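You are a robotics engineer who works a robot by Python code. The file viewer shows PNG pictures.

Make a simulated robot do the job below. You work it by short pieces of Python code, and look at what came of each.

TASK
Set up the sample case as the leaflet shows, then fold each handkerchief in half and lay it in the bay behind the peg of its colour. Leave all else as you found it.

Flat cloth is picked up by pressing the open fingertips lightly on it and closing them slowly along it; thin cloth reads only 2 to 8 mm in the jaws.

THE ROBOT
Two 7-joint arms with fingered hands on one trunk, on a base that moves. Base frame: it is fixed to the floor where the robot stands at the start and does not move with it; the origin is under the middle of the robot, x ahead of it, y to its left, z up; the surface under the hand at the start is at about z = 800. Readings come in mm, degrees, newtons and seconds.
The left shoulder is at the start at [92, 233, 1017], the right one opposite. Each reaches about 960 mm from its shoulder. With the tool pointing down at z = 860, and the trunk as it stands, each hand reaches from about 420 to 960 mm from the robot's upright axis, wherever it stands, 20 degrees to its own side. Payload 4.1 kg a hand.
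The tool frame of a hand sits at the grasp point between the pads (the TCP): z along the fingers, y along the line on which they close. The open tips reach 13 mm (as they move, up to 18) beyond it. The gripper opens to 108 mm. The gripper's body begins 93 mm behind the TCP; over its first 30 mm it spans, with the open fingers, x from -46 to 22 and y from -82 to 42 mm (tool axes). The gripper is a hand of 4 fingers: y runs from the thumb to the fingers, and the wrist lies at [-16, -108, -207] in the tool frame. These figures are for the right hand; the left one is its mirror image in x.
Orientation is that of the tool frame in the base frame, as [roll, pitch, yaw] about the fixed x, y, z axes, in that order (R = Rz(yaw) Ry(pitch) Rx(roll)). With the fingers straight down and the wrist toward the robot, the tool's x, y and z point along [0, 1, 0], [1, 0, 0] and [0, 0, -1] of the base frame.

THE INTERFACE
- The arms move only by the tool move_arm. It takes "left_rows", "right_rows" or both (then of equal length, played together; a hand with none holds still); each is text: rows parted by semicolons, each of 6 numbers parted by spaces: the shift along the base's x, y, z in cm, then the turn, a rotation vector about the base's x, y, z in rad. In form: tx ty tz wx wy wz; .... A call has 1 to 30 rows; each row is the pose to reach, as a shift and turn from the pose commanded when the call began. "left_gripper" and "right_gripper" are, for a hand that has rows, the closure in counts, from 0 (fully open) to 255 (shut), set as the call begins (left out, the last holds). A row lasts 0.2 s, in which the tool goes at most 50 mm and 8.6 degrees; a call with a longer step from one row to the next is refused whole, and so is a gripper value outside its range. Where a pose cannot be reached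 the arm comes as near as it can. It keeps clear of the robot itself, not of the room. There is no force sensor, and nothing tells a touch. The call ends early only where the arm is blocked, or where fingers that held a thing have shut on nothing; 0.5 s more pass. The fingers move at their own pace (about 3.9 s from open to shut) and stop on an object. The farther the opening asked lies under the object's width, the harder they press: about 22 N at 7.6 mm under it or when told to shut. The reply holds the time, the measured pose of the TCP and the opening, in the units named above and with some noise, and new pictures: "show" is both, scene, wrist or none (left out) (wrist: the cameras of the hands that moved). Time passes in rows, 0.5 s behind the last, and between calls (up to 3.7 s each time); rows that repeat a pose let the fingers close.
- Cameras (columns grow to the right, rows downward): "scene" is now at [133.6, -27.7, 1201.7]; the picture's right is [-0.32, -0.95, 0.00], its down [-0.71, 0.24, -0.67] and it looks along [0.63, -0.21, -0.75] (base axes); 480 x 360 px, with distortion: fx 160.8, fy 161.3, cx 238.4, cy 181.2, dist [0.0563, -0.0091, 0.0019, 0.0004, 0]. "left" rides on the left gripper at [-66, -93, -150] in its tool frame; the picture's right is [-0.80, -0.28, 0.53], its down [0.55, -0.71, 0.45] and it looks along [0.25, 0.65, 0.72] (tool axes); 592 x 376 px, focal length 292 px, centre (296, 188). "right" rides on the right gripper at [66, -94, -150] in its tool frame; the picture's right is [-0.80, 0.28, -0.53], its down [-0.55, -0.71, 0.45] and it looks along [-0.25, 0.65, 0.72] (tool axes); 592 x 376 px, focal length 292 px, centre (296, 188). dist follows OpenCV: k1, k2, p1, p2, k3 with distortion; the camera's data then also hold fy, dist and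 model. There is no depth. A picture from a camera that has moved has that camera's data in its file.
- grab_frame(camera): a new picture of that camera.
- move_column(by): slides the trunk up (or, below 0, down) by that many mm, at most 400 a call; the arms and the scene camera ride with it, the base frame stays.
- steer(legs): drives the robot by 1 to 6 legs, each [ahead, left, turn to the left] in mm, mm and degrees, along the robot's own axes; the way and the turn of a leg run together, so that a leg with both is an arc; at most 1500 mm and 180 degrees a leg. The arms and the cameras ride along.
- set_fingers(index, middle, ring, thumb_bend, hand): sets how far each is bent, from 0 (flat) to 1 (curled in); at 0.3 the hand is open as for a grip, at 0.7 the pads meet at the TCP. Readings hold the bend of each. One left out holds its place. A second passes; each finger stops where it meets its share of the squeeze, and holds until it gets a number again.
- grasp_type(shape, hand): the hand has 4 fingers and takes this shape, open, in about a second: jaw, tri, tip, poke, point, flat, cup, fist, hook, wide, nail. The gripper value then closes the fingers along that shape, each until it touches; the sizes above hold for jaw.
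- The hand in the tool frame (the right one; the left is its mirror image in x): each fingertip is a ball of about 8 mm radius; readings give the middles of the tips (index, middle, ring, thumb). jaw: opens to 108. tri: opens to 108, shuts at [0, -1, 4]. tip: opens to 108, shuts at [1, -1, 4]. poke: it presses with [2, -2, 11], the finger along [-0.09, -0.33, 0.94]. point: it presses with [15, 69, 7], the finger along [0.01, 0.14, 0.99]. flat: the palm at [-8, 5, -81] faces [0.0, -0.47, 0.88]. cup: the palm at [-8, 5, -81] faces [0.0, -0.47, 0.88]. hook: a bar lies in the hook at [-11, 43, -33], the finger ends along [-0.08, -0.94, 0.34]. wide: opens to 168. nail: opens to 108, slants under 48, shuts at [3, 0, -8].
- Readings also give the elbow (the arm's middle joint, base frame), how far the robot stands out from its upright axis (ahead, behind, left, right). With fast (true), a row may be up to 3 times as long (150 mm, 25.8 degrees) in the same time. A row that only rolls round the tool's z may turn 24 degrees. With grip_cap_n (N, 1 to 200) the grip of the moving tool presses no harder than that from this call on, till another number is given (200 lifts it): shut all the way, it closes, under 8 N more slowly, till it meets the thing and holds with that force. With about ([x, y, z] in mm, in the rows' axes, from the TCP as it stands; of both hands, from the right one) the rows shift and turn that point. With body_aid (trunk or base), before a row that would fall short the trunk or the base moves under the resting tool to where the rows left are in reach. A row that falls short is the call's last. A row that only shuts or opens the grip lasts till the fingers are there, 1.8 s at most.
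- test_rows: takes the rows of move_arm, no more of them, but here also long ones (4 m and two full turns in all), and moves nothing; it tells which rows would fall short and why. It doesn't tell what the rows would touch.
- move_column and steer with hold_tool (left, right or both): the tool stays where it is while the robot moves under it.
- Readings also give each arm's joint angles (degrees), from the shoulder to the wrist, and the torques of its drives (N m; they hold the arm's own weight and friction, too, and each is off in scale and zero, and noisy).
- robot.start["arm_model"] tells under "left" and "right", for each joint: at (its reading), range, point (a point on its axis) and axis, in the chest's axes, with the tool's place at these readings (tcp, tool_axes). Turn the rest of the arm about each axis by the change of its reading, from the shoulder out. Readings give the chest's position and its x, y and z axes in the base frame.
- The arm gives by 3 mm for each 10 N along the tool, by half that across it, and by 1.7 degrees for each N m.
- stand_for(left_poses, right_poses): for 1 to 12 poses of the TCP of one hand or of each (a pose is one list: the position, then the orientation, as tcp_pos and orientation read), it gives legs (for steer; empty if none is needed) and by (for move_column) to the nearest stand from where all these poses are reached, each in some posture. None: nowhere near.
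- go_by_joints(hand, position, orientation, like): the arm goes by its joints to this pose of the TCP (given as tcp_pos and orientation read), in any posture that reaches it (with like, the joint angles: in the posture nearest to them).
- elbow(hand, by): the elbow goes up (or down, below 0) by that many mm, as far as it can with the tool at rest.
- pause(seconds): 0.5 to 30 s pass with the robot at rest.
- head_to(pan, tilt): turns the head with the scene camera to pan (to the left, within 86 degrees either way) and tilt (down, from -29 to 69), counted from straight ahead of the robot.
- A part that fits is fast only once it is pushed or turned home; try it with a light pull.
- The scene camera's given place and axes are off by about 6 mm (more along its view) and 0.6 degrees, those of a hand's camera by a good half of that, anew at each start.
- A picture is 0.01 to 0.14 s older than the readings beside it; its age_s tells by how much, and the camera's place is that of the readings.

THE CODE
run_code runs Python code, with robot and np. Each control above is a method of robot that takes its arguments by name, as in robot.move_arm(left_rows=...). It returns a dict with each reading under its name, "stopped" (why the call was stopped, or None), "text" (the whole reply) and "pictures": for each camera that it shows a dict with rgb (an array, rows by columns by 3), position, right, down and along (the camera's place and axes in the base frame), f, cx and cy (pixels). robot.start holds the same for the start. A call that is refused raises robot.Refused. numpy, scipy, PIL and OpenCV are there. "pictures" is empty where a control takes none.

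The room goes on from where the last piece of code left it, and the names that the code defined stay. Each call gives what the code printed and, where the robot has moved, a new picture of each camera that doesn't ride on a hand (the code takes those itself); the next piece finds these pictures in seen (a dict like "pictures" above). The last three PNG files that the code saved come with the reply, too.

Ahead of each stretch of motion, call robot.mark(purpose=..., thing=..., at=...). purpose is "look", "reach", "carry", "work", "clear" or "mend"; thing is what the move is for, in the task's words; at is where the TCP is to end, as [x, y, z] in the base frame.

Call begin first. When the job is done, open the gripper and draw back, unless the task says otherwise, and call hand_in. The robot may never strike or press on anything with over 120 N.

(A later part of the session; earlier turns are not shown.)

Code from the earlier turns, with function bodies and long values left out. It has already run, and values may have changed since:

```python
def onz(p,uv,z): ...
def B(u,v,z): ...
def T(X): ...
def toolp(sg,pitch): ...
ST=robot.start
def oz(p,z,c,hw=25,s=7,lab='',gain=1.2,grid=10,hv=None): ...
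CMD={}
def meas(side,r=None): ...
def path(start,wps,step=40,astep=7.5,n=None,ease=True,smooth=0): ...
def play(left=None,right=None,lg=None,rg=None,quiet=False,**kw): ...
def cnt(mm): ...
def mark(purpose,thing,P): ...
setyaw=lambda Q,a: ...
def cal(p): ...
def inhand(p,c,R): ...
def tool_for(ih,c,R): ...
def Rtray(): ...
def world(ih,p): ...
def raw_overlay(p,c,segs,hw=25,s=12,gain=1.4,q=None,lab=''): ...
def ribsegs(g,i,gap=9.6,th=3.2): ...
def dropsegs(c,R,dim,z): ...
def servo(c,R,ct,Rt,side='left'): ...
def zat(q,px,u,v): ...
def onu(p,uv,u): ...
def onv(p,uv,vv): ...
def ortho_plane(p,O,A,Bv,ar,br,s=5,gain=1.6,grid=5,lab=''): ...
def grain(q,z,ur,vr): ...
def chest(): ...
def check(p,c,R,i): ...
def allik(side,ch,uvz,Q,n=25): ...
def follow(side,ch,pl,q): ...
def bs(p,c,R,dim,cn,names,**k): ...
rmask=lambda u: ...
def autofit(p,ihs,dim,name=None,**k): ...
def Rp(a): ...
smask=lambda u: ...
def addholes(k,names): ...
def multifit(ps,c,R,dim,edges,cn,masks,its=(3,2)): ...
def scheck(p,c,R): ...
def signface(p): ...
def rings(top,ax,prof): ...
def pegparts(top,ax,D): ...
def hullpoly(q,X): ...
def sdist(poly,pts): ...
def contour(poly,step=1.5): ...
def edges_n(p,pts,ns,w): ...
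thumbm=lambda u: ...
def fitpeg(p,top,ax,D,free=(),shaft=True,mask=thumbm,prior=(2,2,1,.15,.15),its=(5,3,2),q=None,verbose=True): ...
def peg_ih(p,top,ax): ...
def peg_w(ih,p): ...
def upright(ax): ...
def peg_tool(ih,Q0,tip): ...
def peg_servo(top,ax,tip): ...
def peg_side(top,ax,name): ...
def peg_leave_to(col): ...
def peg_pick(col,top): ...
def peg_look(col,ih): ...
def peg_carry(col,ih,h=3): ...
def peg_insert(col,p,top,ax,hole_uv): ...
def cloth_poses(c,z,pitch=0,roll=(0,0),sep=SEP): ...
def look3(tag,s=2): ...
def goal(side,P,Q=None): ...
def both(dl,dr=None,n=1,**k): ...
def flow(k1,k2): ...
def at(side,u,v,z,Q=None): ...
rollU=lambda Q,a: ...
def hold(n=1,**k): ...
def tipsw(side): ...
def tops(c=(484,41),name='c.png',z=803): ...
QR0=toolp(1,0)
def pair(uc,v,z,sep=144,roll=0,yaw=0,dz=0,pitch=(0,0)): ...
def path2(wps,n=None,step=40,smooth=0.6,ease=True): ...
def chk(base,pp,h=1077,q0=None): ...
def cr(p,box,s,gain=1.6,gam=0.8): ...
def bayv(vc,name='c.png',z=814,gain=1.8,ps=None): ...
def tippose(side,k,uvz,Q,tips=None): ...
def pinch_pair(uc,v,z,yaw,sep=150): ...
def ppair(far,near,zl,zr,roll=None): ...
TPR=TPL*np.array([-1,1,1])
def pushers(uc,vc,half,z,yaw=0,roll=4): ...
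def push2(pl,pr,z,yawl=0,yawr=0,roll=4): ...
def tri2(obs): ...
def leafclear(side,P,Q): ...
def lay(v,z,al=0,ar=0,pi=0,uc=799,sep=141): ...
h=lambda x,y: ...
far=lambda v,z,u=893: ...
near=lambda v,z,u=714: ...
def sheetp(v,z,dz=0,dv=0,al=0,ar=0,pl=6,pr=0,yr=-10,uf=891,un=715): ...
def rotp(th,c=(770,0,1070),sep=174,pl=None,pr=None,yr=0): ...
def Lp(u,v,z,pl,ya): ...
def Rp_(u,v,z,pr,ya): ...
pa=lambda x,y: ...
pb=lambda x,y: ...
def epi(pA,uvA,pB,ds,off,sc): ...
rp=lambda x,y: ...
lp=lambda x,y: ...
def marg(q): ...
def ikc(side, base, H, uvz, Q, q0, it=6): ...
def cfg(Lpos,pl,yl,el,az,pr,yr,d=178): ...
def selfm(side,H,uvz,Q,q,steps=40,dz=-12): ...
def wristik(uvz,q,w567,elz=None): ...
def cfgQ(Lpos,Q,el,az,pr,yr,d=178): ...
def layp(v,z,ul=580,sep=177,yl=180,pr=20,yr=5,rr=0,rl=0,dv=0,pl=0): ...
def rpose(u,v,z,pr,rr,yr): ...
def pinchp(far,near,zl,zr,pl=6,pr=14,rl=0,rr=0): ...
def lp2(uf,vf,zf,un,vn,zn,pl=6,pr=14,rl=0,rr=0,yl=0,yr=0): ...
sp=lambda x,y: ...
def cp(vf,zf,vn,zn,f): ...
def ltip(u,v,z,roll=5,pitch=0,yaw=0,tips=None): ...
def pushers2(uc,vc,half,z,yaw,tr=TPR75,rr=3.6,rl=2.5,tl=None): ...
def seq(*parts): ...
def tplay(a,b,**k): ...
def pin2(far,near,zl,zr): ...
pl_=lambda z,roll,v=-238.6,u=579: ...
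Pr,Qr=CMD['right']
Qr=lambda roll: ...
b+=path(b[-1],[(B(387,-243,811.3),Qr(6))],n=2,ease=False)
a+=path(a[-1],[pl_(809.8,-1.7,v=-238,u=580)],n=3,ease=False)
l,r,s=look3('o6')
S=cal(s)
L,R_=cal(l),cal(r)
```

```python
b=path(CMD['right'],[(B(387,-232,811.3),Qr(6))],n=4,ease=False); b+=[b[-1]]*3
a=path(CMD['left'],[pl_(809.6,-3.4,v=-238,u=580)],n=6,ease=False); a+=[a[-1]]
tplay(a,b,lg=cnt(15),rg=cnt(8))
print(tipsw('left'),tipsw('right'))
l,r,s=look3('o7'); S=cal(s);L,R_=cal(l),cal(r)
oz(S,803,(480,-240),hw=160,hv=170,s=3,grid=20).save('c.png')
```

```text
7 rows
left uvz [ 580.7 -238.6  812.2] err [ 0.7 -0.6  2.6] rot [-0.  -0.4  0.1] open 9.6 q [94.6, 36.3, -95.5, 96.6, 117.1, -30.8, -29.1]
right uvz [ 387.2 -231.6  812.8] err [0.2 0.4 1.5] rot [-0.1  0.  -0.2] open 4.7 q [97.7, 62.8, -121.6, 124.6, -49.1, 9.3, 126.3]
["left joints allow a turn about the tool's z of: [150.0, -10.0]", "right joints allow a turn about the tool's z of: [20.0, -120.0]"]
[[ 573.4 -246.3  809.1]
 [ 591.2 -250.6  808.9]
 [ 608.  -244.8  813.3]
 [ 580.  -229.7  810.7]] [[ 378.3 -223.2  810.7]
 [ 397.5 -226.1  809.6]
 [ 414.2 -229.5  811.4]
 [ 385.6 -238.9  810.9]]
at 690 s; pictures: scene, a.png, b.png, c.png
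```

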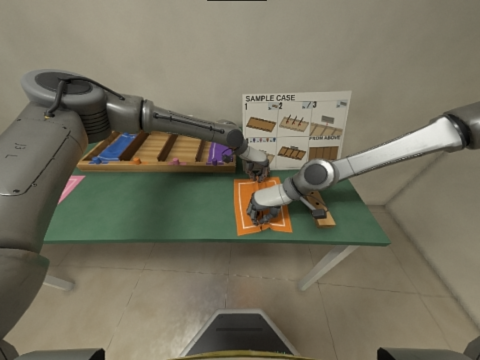

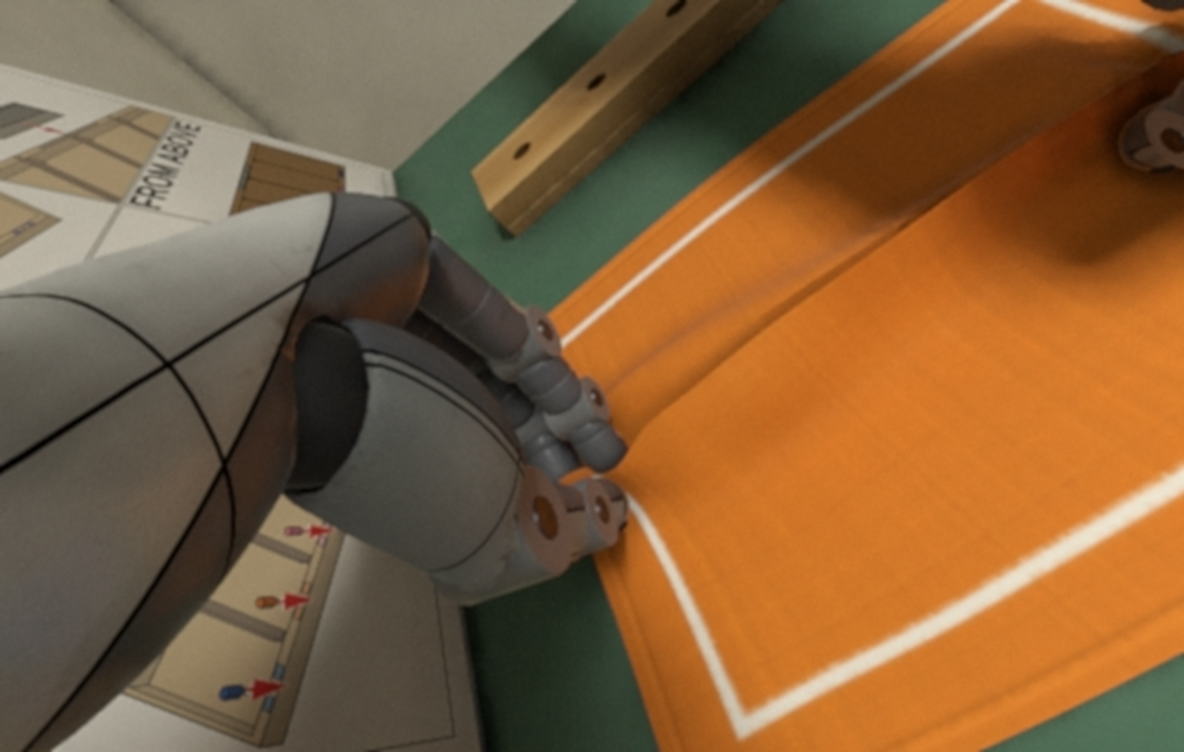

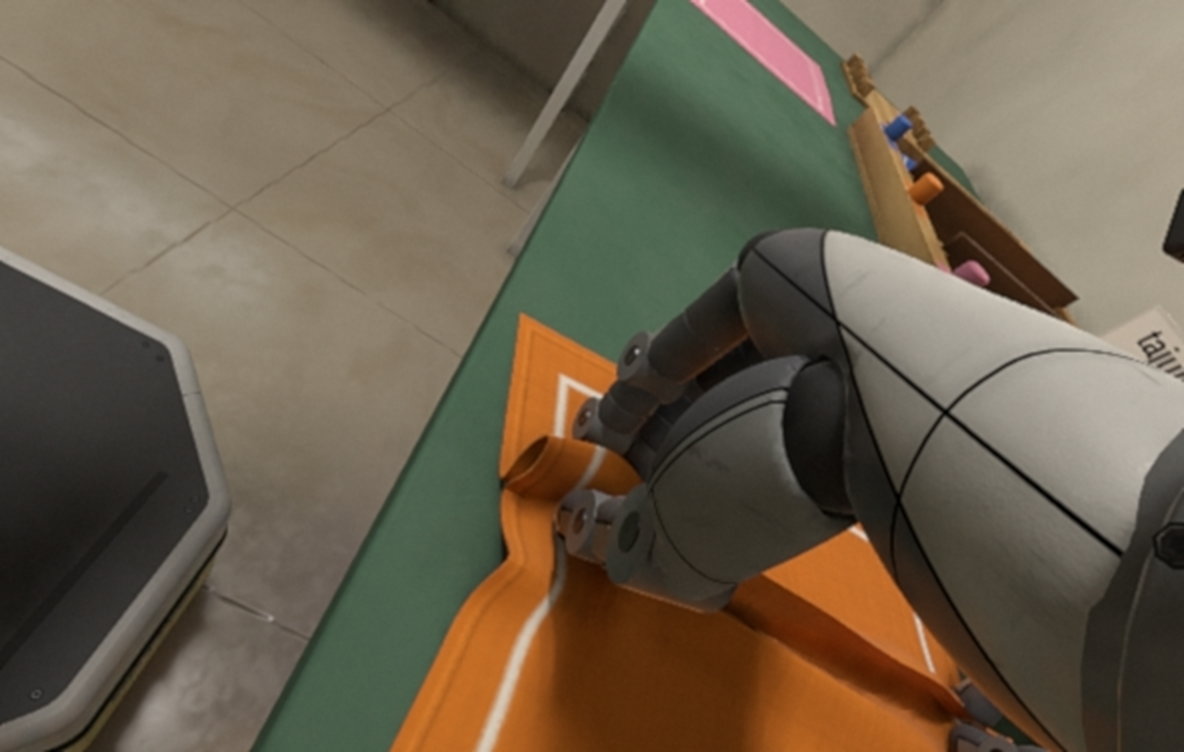

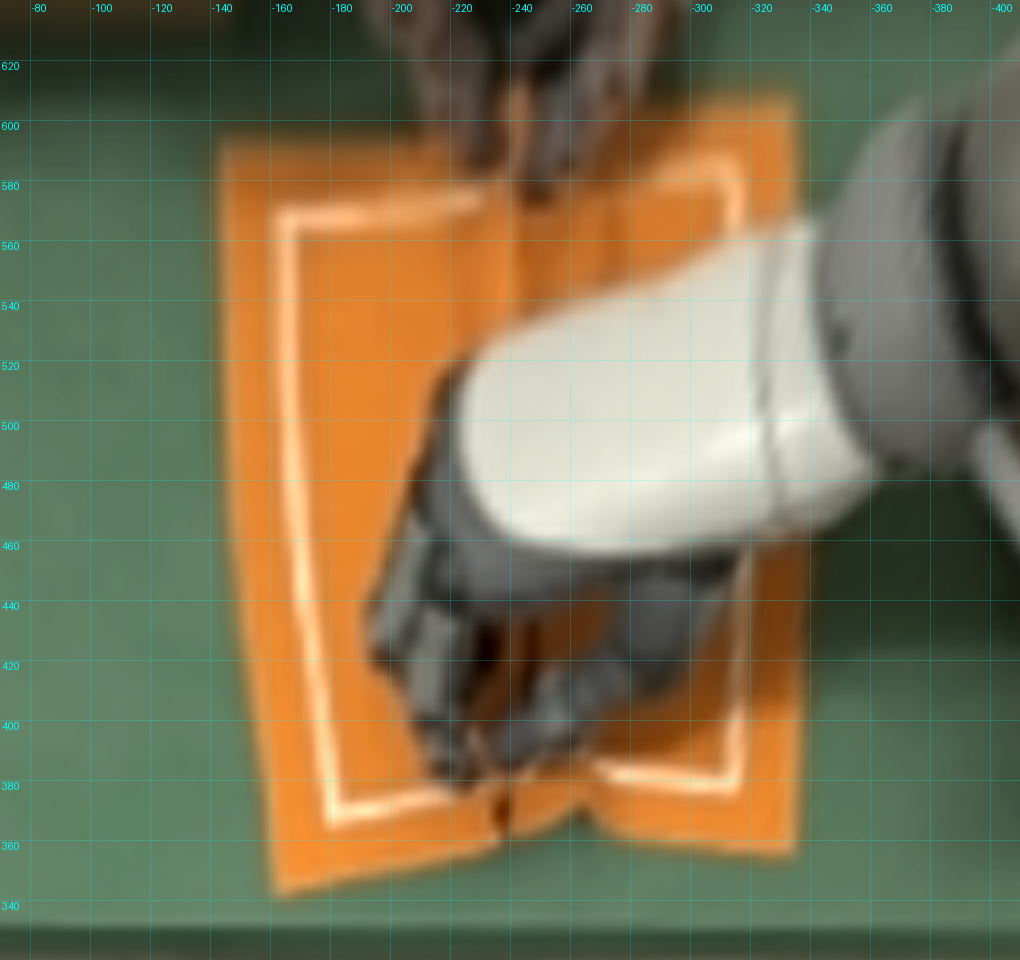

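```python
mark('mend','orange handkerchief',B(387,-212,811))
Qr=lambda roll:setyaw(rollU(toolp(1,0),roll),-2.5)
b=path(CMD['right'],[(B(387,-211,810),Qr(1.5))],n=9,ease=False)
a=path(CMD['left'],[pl_(813,-1,v=-238.5,u=580)],n=4,ease=False); a+=[a[-1]]*5
tplay(a,b,lg=255,rg=cnt(50))
print(tipsw('left'),tipsw('right'))
b=path(CMD['right'],[(B(387,-213,836),Qr(1.5))],n=3,ease=False); play(right=b,rg=cnt(46))
l,r,s=look3('o8'); S=cal(s);L,R_=cal(l),cal(r)
oz(S,803,(480,-240),hw=160,hv=170,s=3,grid=20).save('c.png')
```

```text
9 rows
left uvz [ 579.7 -238.2  814.5] err [-0.3  0.3  1.5] rot [-0.2 -0.1  0.1] open 0.0 q [96.7, 35.3, -97.3, 95.9, 118.2, -31.6, -28.4]
right uvz [ 386.2 -210.9  813.8] err [-0.8  0.1  3.8] rot [-0.6 -0.1 -0.3] open 59.8 q [108.4, 53.9, -130.2, 124.4, -48.5, 4.3, 133.6]
["left joints allow a turn about the tool's z of: [150.0, -10.0]", "right joints allow a turn about the tool's z of: [20.0, -80.0]"]
[[ 569.8 -244.4  809.5]
 [ 588.2 -245.2  811.7]
 [ 607.1 -238.7  813.5]
 [ 576.8 -233.7  813. ]] [[ 378.7 -178.8  809.8]
 [ 398.1 -178.   810.2]
 [ 414.8 -179.6  814.5]
 [ 388.  -252.4  809. ]]
right uvz [ 387.3 -212.3  837.1] err [0.3 0.7 1.1] rot [ 0.1 -0.2  0. ] open 46.5 q [109.8, 56.8, -128.3, 125.5, -47.2, 7.2, 132.7]
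["right joints allow a turn about the tool's z of: [20.0, -80.0]"]
at 694 s; pictures: scene, a.png, b.png, c.png
```

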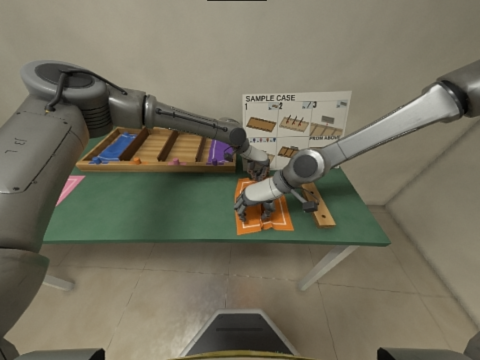

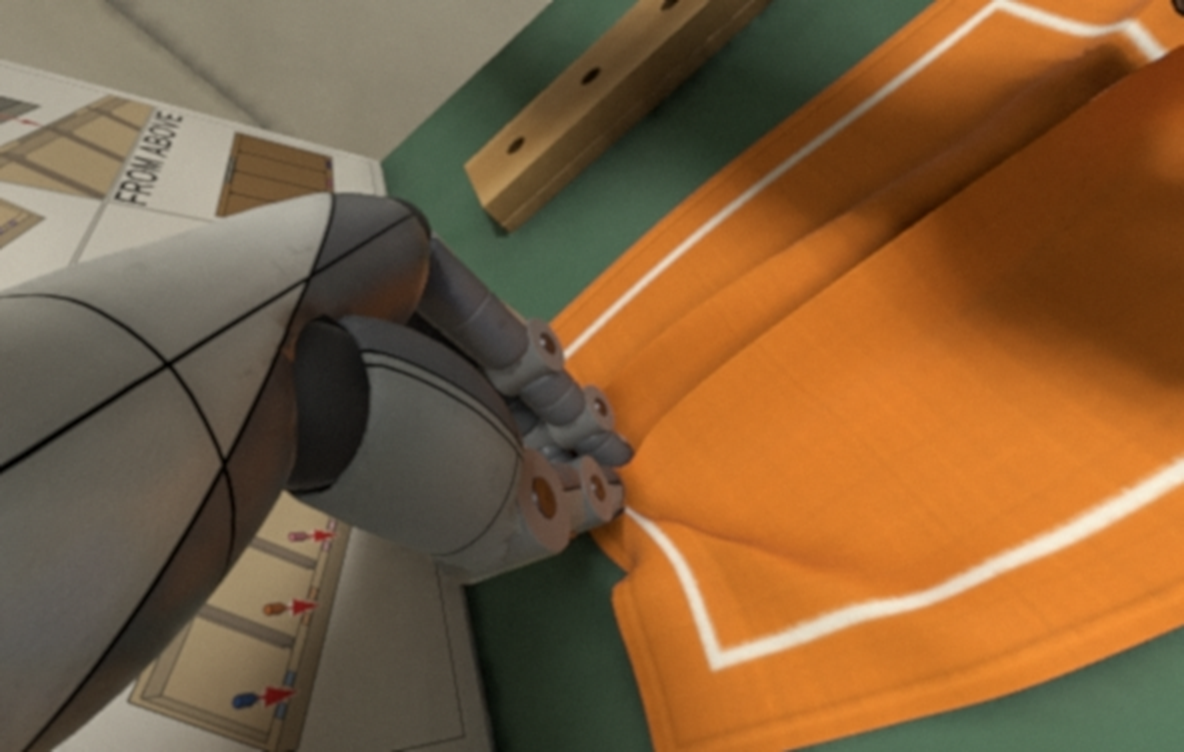

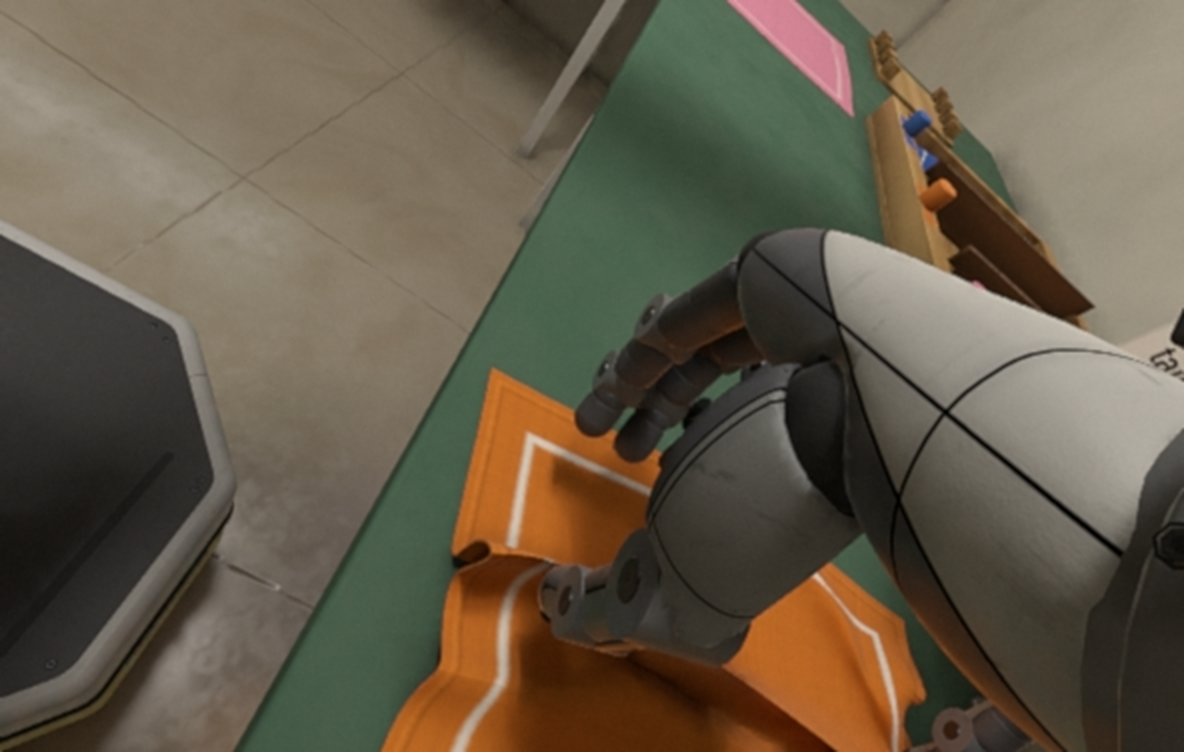

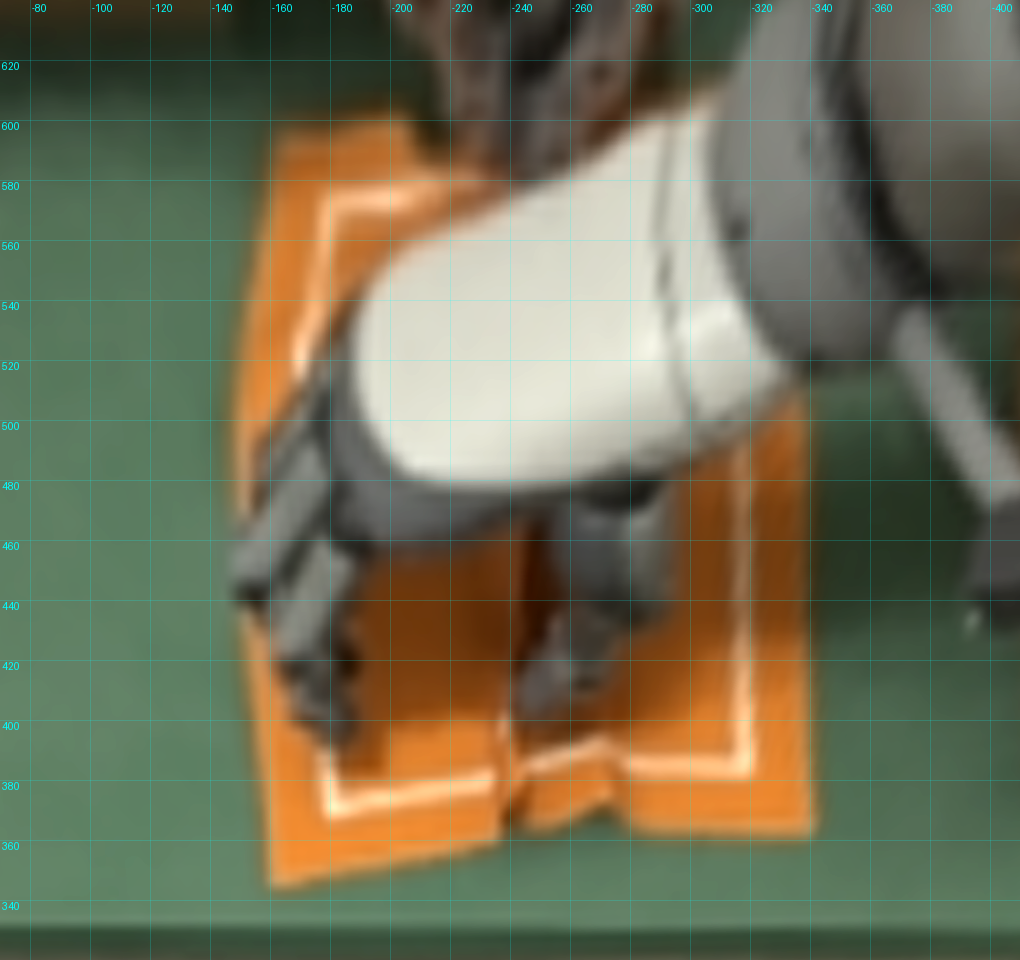

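```python
def rtip(u,v,z,roll=-5,yaw=0,tips=None): return tippose('right',0,(u,v,z),setyaw(rollU(QR0,roll),yaw),TPR if tips is None else tips)
mark('mend','orange handkerchief',rtip(378,-162,807)[0])
b=path(CMD['right'],[rtip(378,-205,845),rtip(378,-205,820)],n=11,smooth=0.4)
play(right=b,rg=0,quiet=True); print(tipsw('right'))
b=path(CMD['right'],[rtip(378,-205,806.8)],n=2,ease=False); b+=path(b[-1],[rtip(380,-162,806.8)],step=8)
play(right=b); print(tipsw('right'))
l,r,s=look3('o9'); S=cal(s);L,R_=cal(l),cal(r)
oz(S,803,(480,-240),hw=160,hv=170,s=3,grid=20).save('c.png')
```

```text
["right joints allow a turn about the tool's z of: [10.0, -100.0]"]
[[ 378.5 -207.7  819.3]
 [ 396.7 -203.2  820.7]
 [ 414.8 -203.3  824.4]
 [ 393.7 -325.9  833.1]]
right uvz [ 389.1 -222.   817.7] err [0.3 0.4 1.6] rot [ 0.6 -0.3 -0.1] open 105.7 q [112.4, 52.1, -131.6, 123.1, -49.3, 9.4, 135.2]
["right joints allow a turn about the tool's z of: [10.0, -70.0]"]
[[ 381.  -164.9  807.6]
 [ 399.8 -158.7  808. ]
 [ 417.3 -160.7  812.9]
 [ 395.8 -283.3  820.4]]
at 699 s; pictures: scene, a.png, b.png, c.png
```

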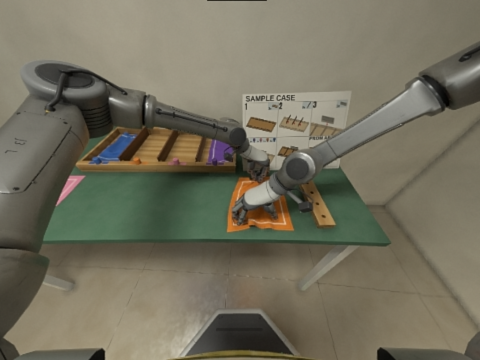

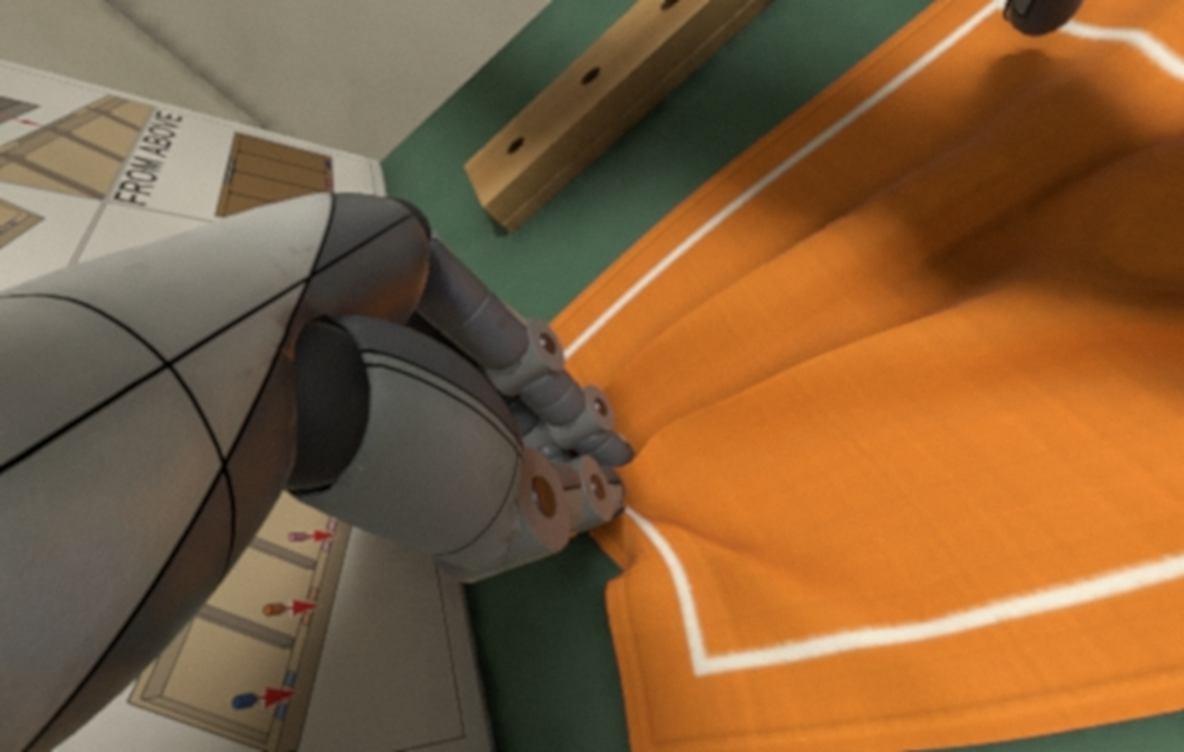

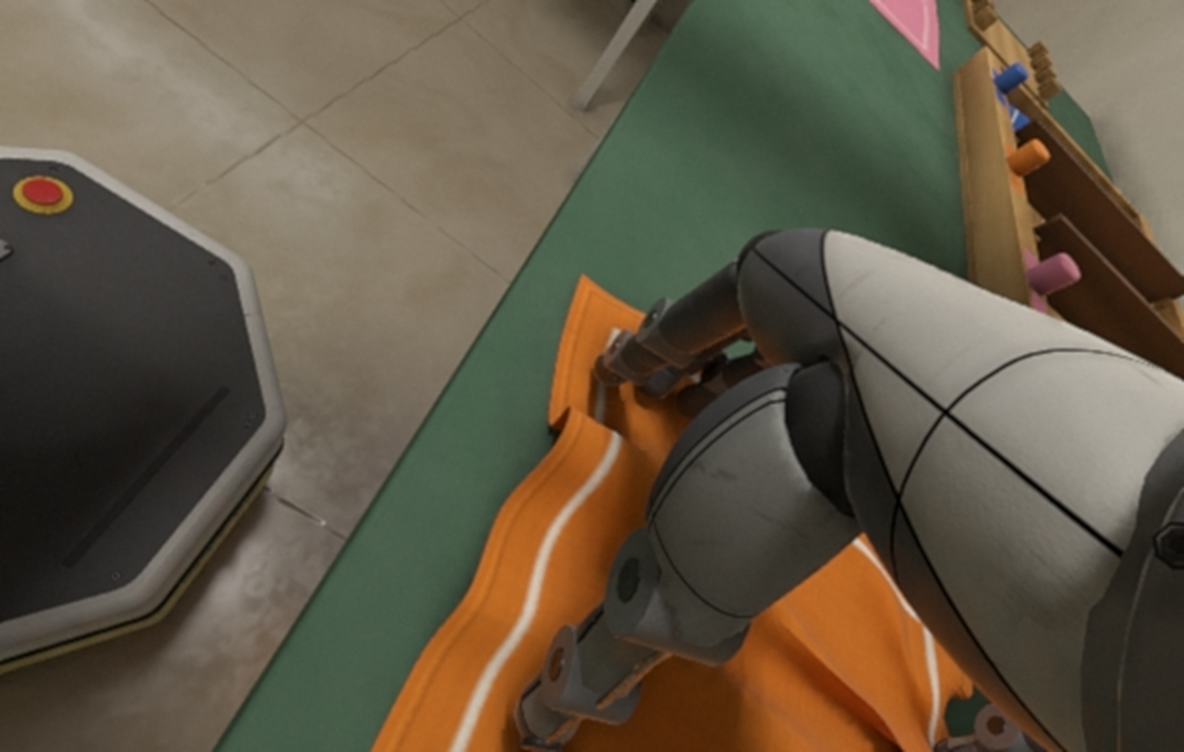

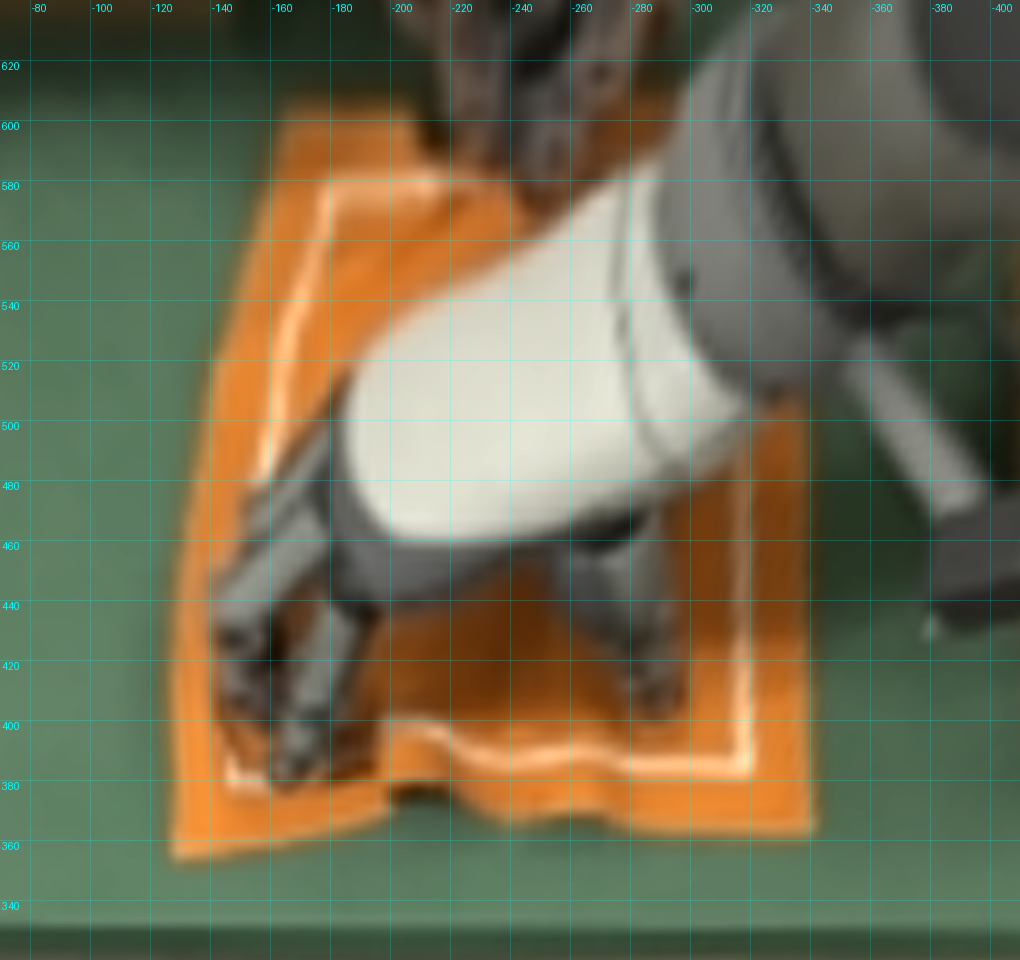

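```python
b=path(CMD['right'],[rtip(383,-138,806.6)],step=8)
play(right=b,quiet=True)
b=path(CMD['right'],[rtip(383,-138,835),(B(392,-221,848),Qr(1.5))],n=8,smooth=0.4)
play(right=b,rg=cnt(62))
l,r,s=look3('o10'); S=cal(s);L,R_=cal(l),cal(r)
oz(S,803,(480,-240),hw=160,hv=170,s=3,grid=20).save('c.png')
oz(R_,803,(420,-220),hw=100,hv=140,s=4,grid=20,gain=1.4).save('b.png')
```

```text
["right joints allow a turn about the tool's z of: [20.0, -60.0]"]
right uvz [ 392.2 -220.8  848.7] err [0.2 0.2 0.7] rot [-0.2 -0.1  0.1] open 61.7 q [109.9, 59.3, -126.8, 125.2, -46.7, 10.7, 131.9]
["right joints allow a turn about the tool's z of: [20.0, -90.0]"]
at 702 s; pictures: scene, a.png, c.png, b.png
```

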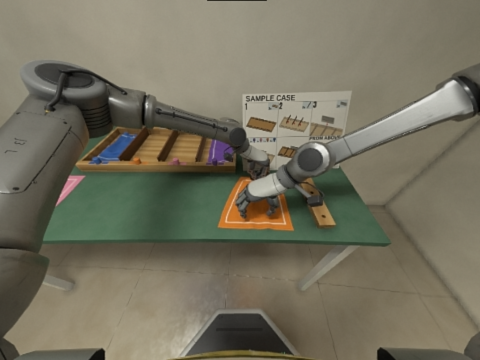

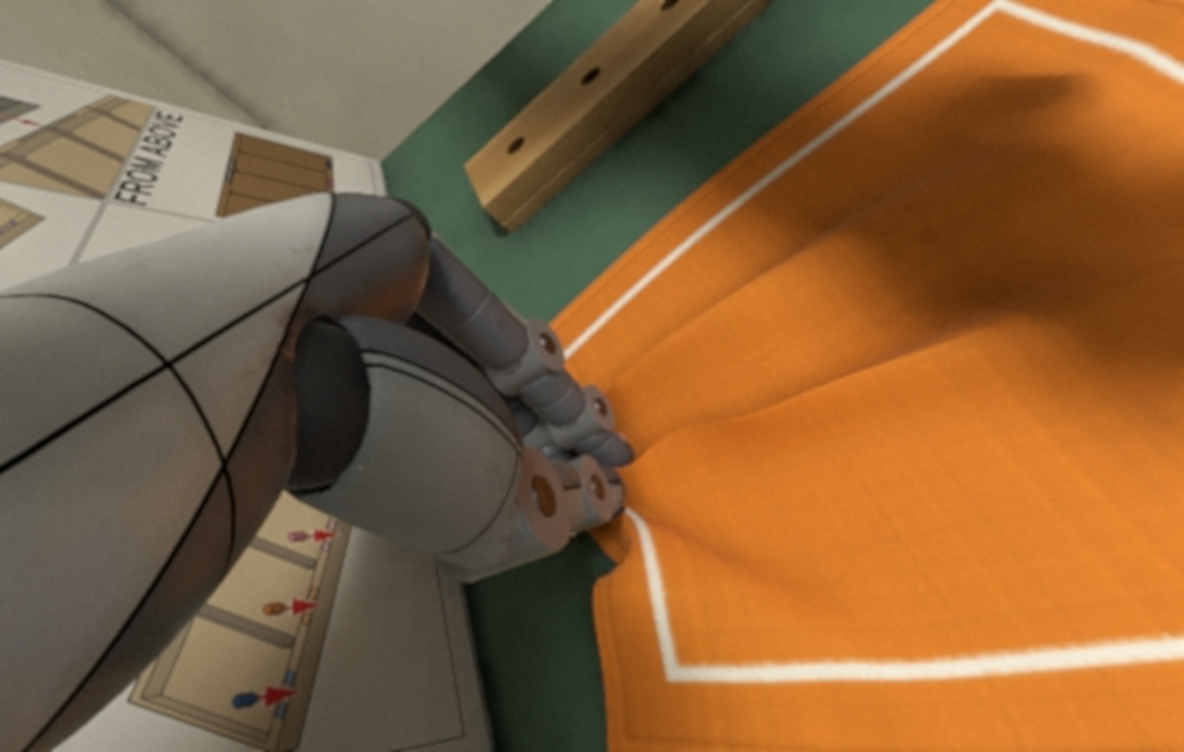

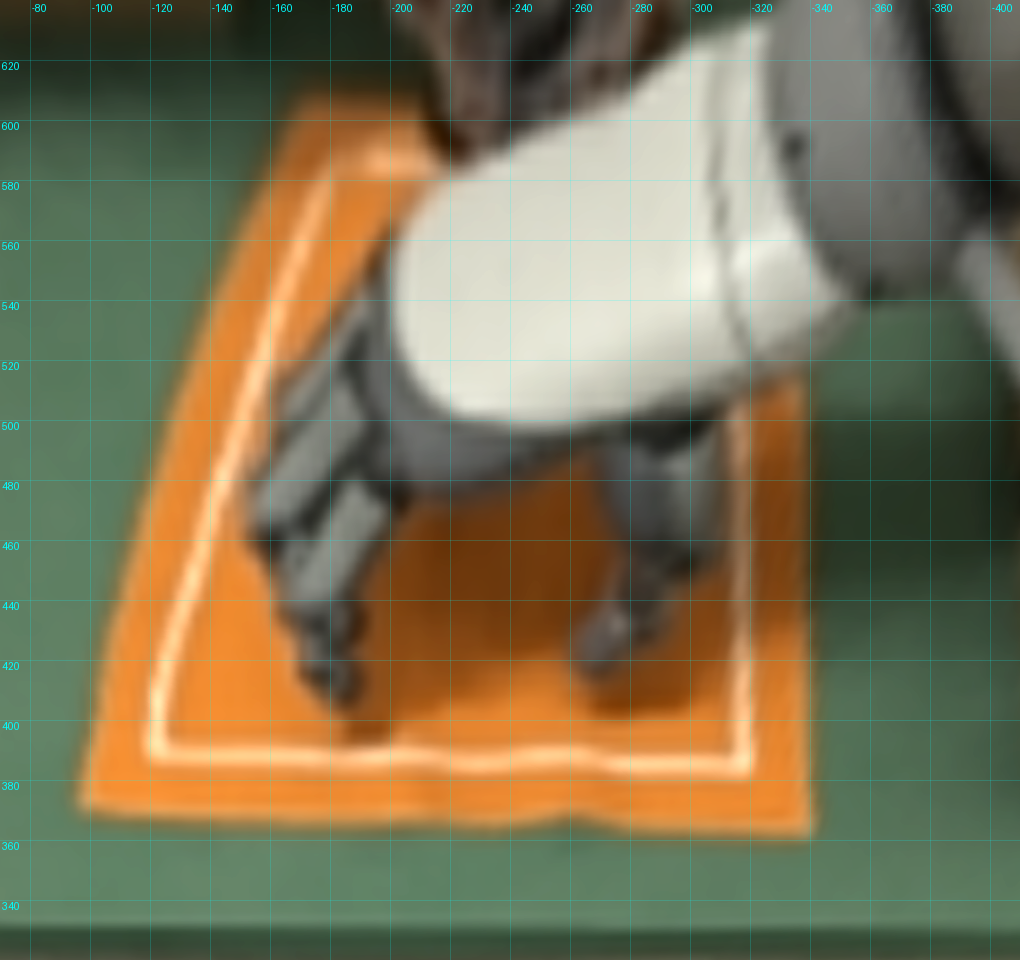

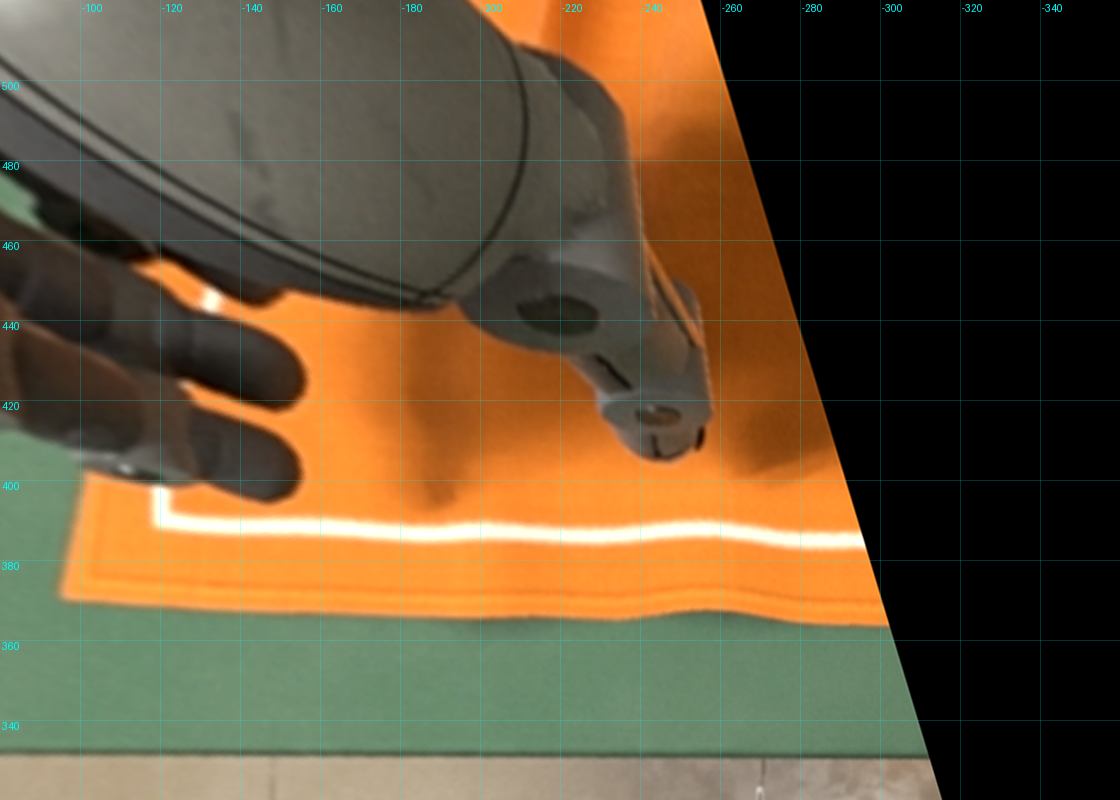

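```python
mark('reach','orange handkerchief',B(391,-221,810))
b=path(CMD['right'],[(B(391,-221.2,820),Qr(1.0)),(B(391,-221.2,809.7),Qr(1.0))],step=10,smooth=0)
play(right=b,quiet=True); print(tipsw('right'))
b=path(CMD['right'],[(B(391,-221.2,809.6),Qr(2.2))],n=7,ease=False)
play(right=b,rg=cnt(28)); print(tipsw('right'))
l,r,s=look3('o11'); S=cal(s);L,R_=cal(l),cal(r)
oz(S,803,(480,-240),hw=160,hv=170,s=3,grid=20).save('c.png')
```

```text
["right joints allow a turn about the tool's z of: [20.0, -90.0]"]
[[ 384.3 -180.8  808.7]
 [ 402.9 -182.7  809.6]
 [ 420.2 -182.4  813.7]
 [ 393.6 -258.4  810.4]]
STOPPED stopped in row 7 (right hand): the held thing left the tool; the commanded pose is now the measured one
right uvz [ 391.3 -218.7  814.3] err [0.3 2.5 4.7] rot [-0.3  0.   0.1] open 33.8 q [105.7, 56.8, -128.0, 124.0, -48.0, 6.5, 130.3]
["right joints allow a turn about the tool's z of: [20.0, -90.0]", 'stopped in row 7 (right hand): the held thing left the tool; the commanded pose is now the measured one']
[[ 383.3 -191.7  810.2]
 [ 403.1 -192.6  809.8]
 [ 418.8 -197.7  815.6]
 [ 392.1 -244.2  810.1]]
at 707 s; pictures: scene, a.png, b.png, c.png
```

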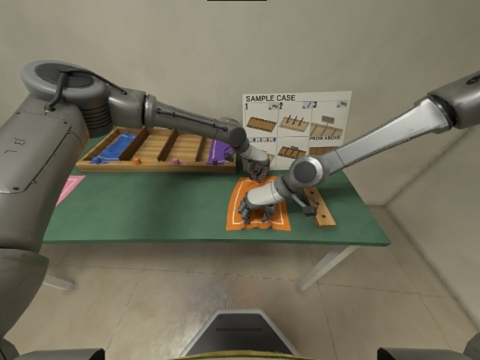

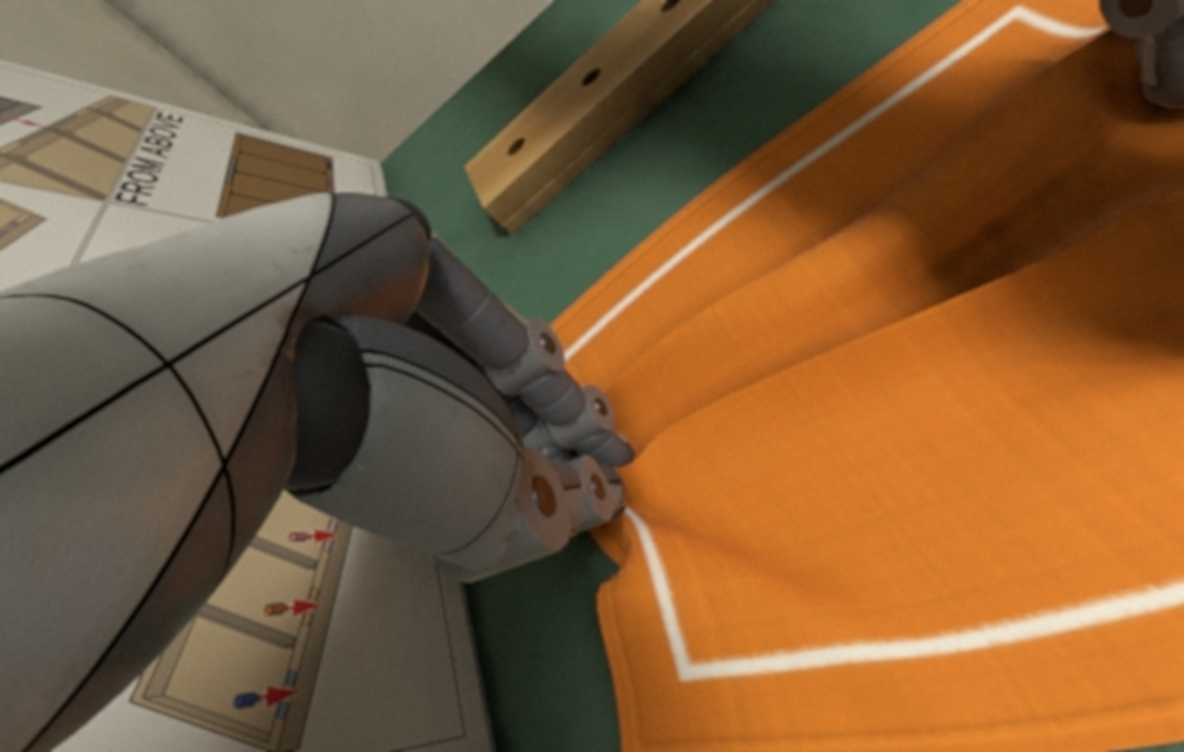

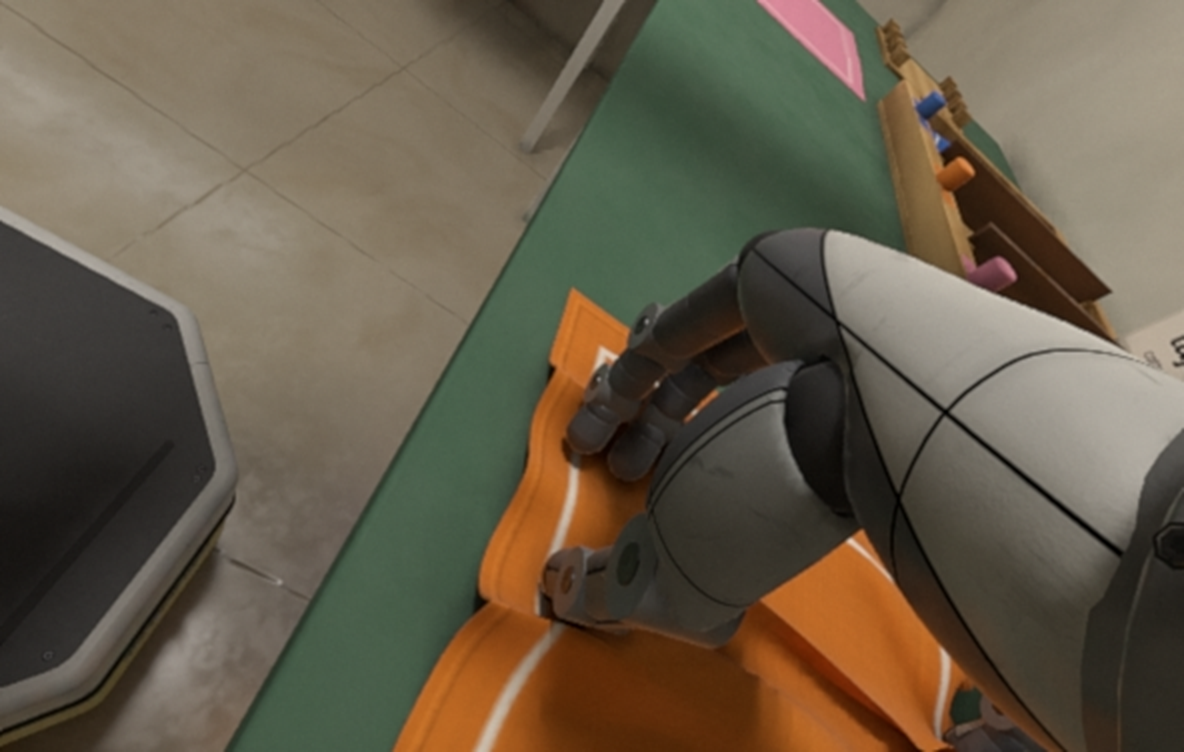

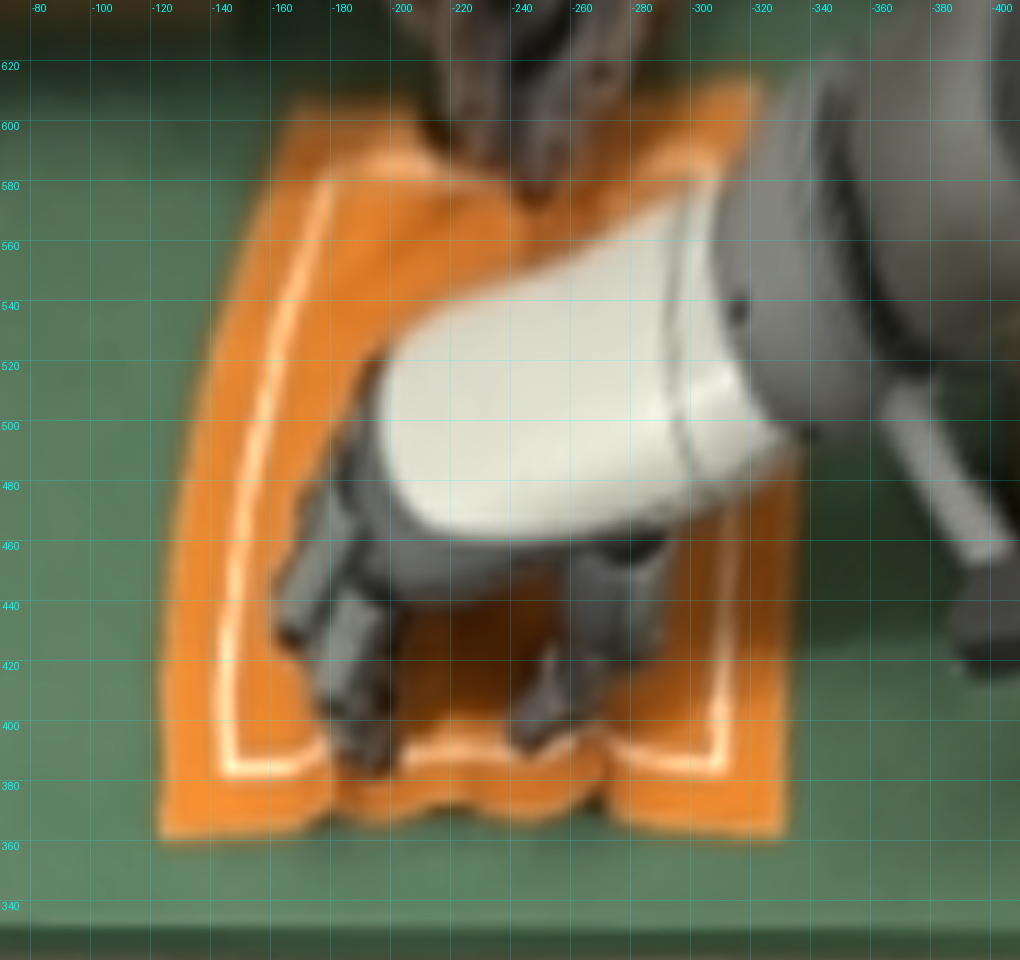

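```python
CMD['right']=meas('right')
b=path(CMD['right'],[(B(392,-222,846),Qr(1.5))],n=4)
mark('mend','orange handkerchief',b[-1][0])
play(right=b,rg=cnt(52))
l,r,s=look3('o12'); S=cal(s);L,R_=cal(l),cal(r)
oz(S,803,(420,-230),hw=80,hv=130,s=4,grid=20).save('c.png')
oz(R_,803,(420,-230),hw=80,hv=130,s=4,grid=20,gain=1.4).save('b.png')
```

```text
right uvz [ 391.9 -223.3  844.3] err [-0.1 -1.3 -1.7] rot [ 0.1 -0.   0.1] open 52.4 q [109.1, 59.6, -127.1, 125.3, -46.2, 10.2, 130.5]
["right joints allow a turn about the tool's z of: [20.0, -90.0]"]
at 708 s; pictures: scene, a.png, c.png, b.png
```

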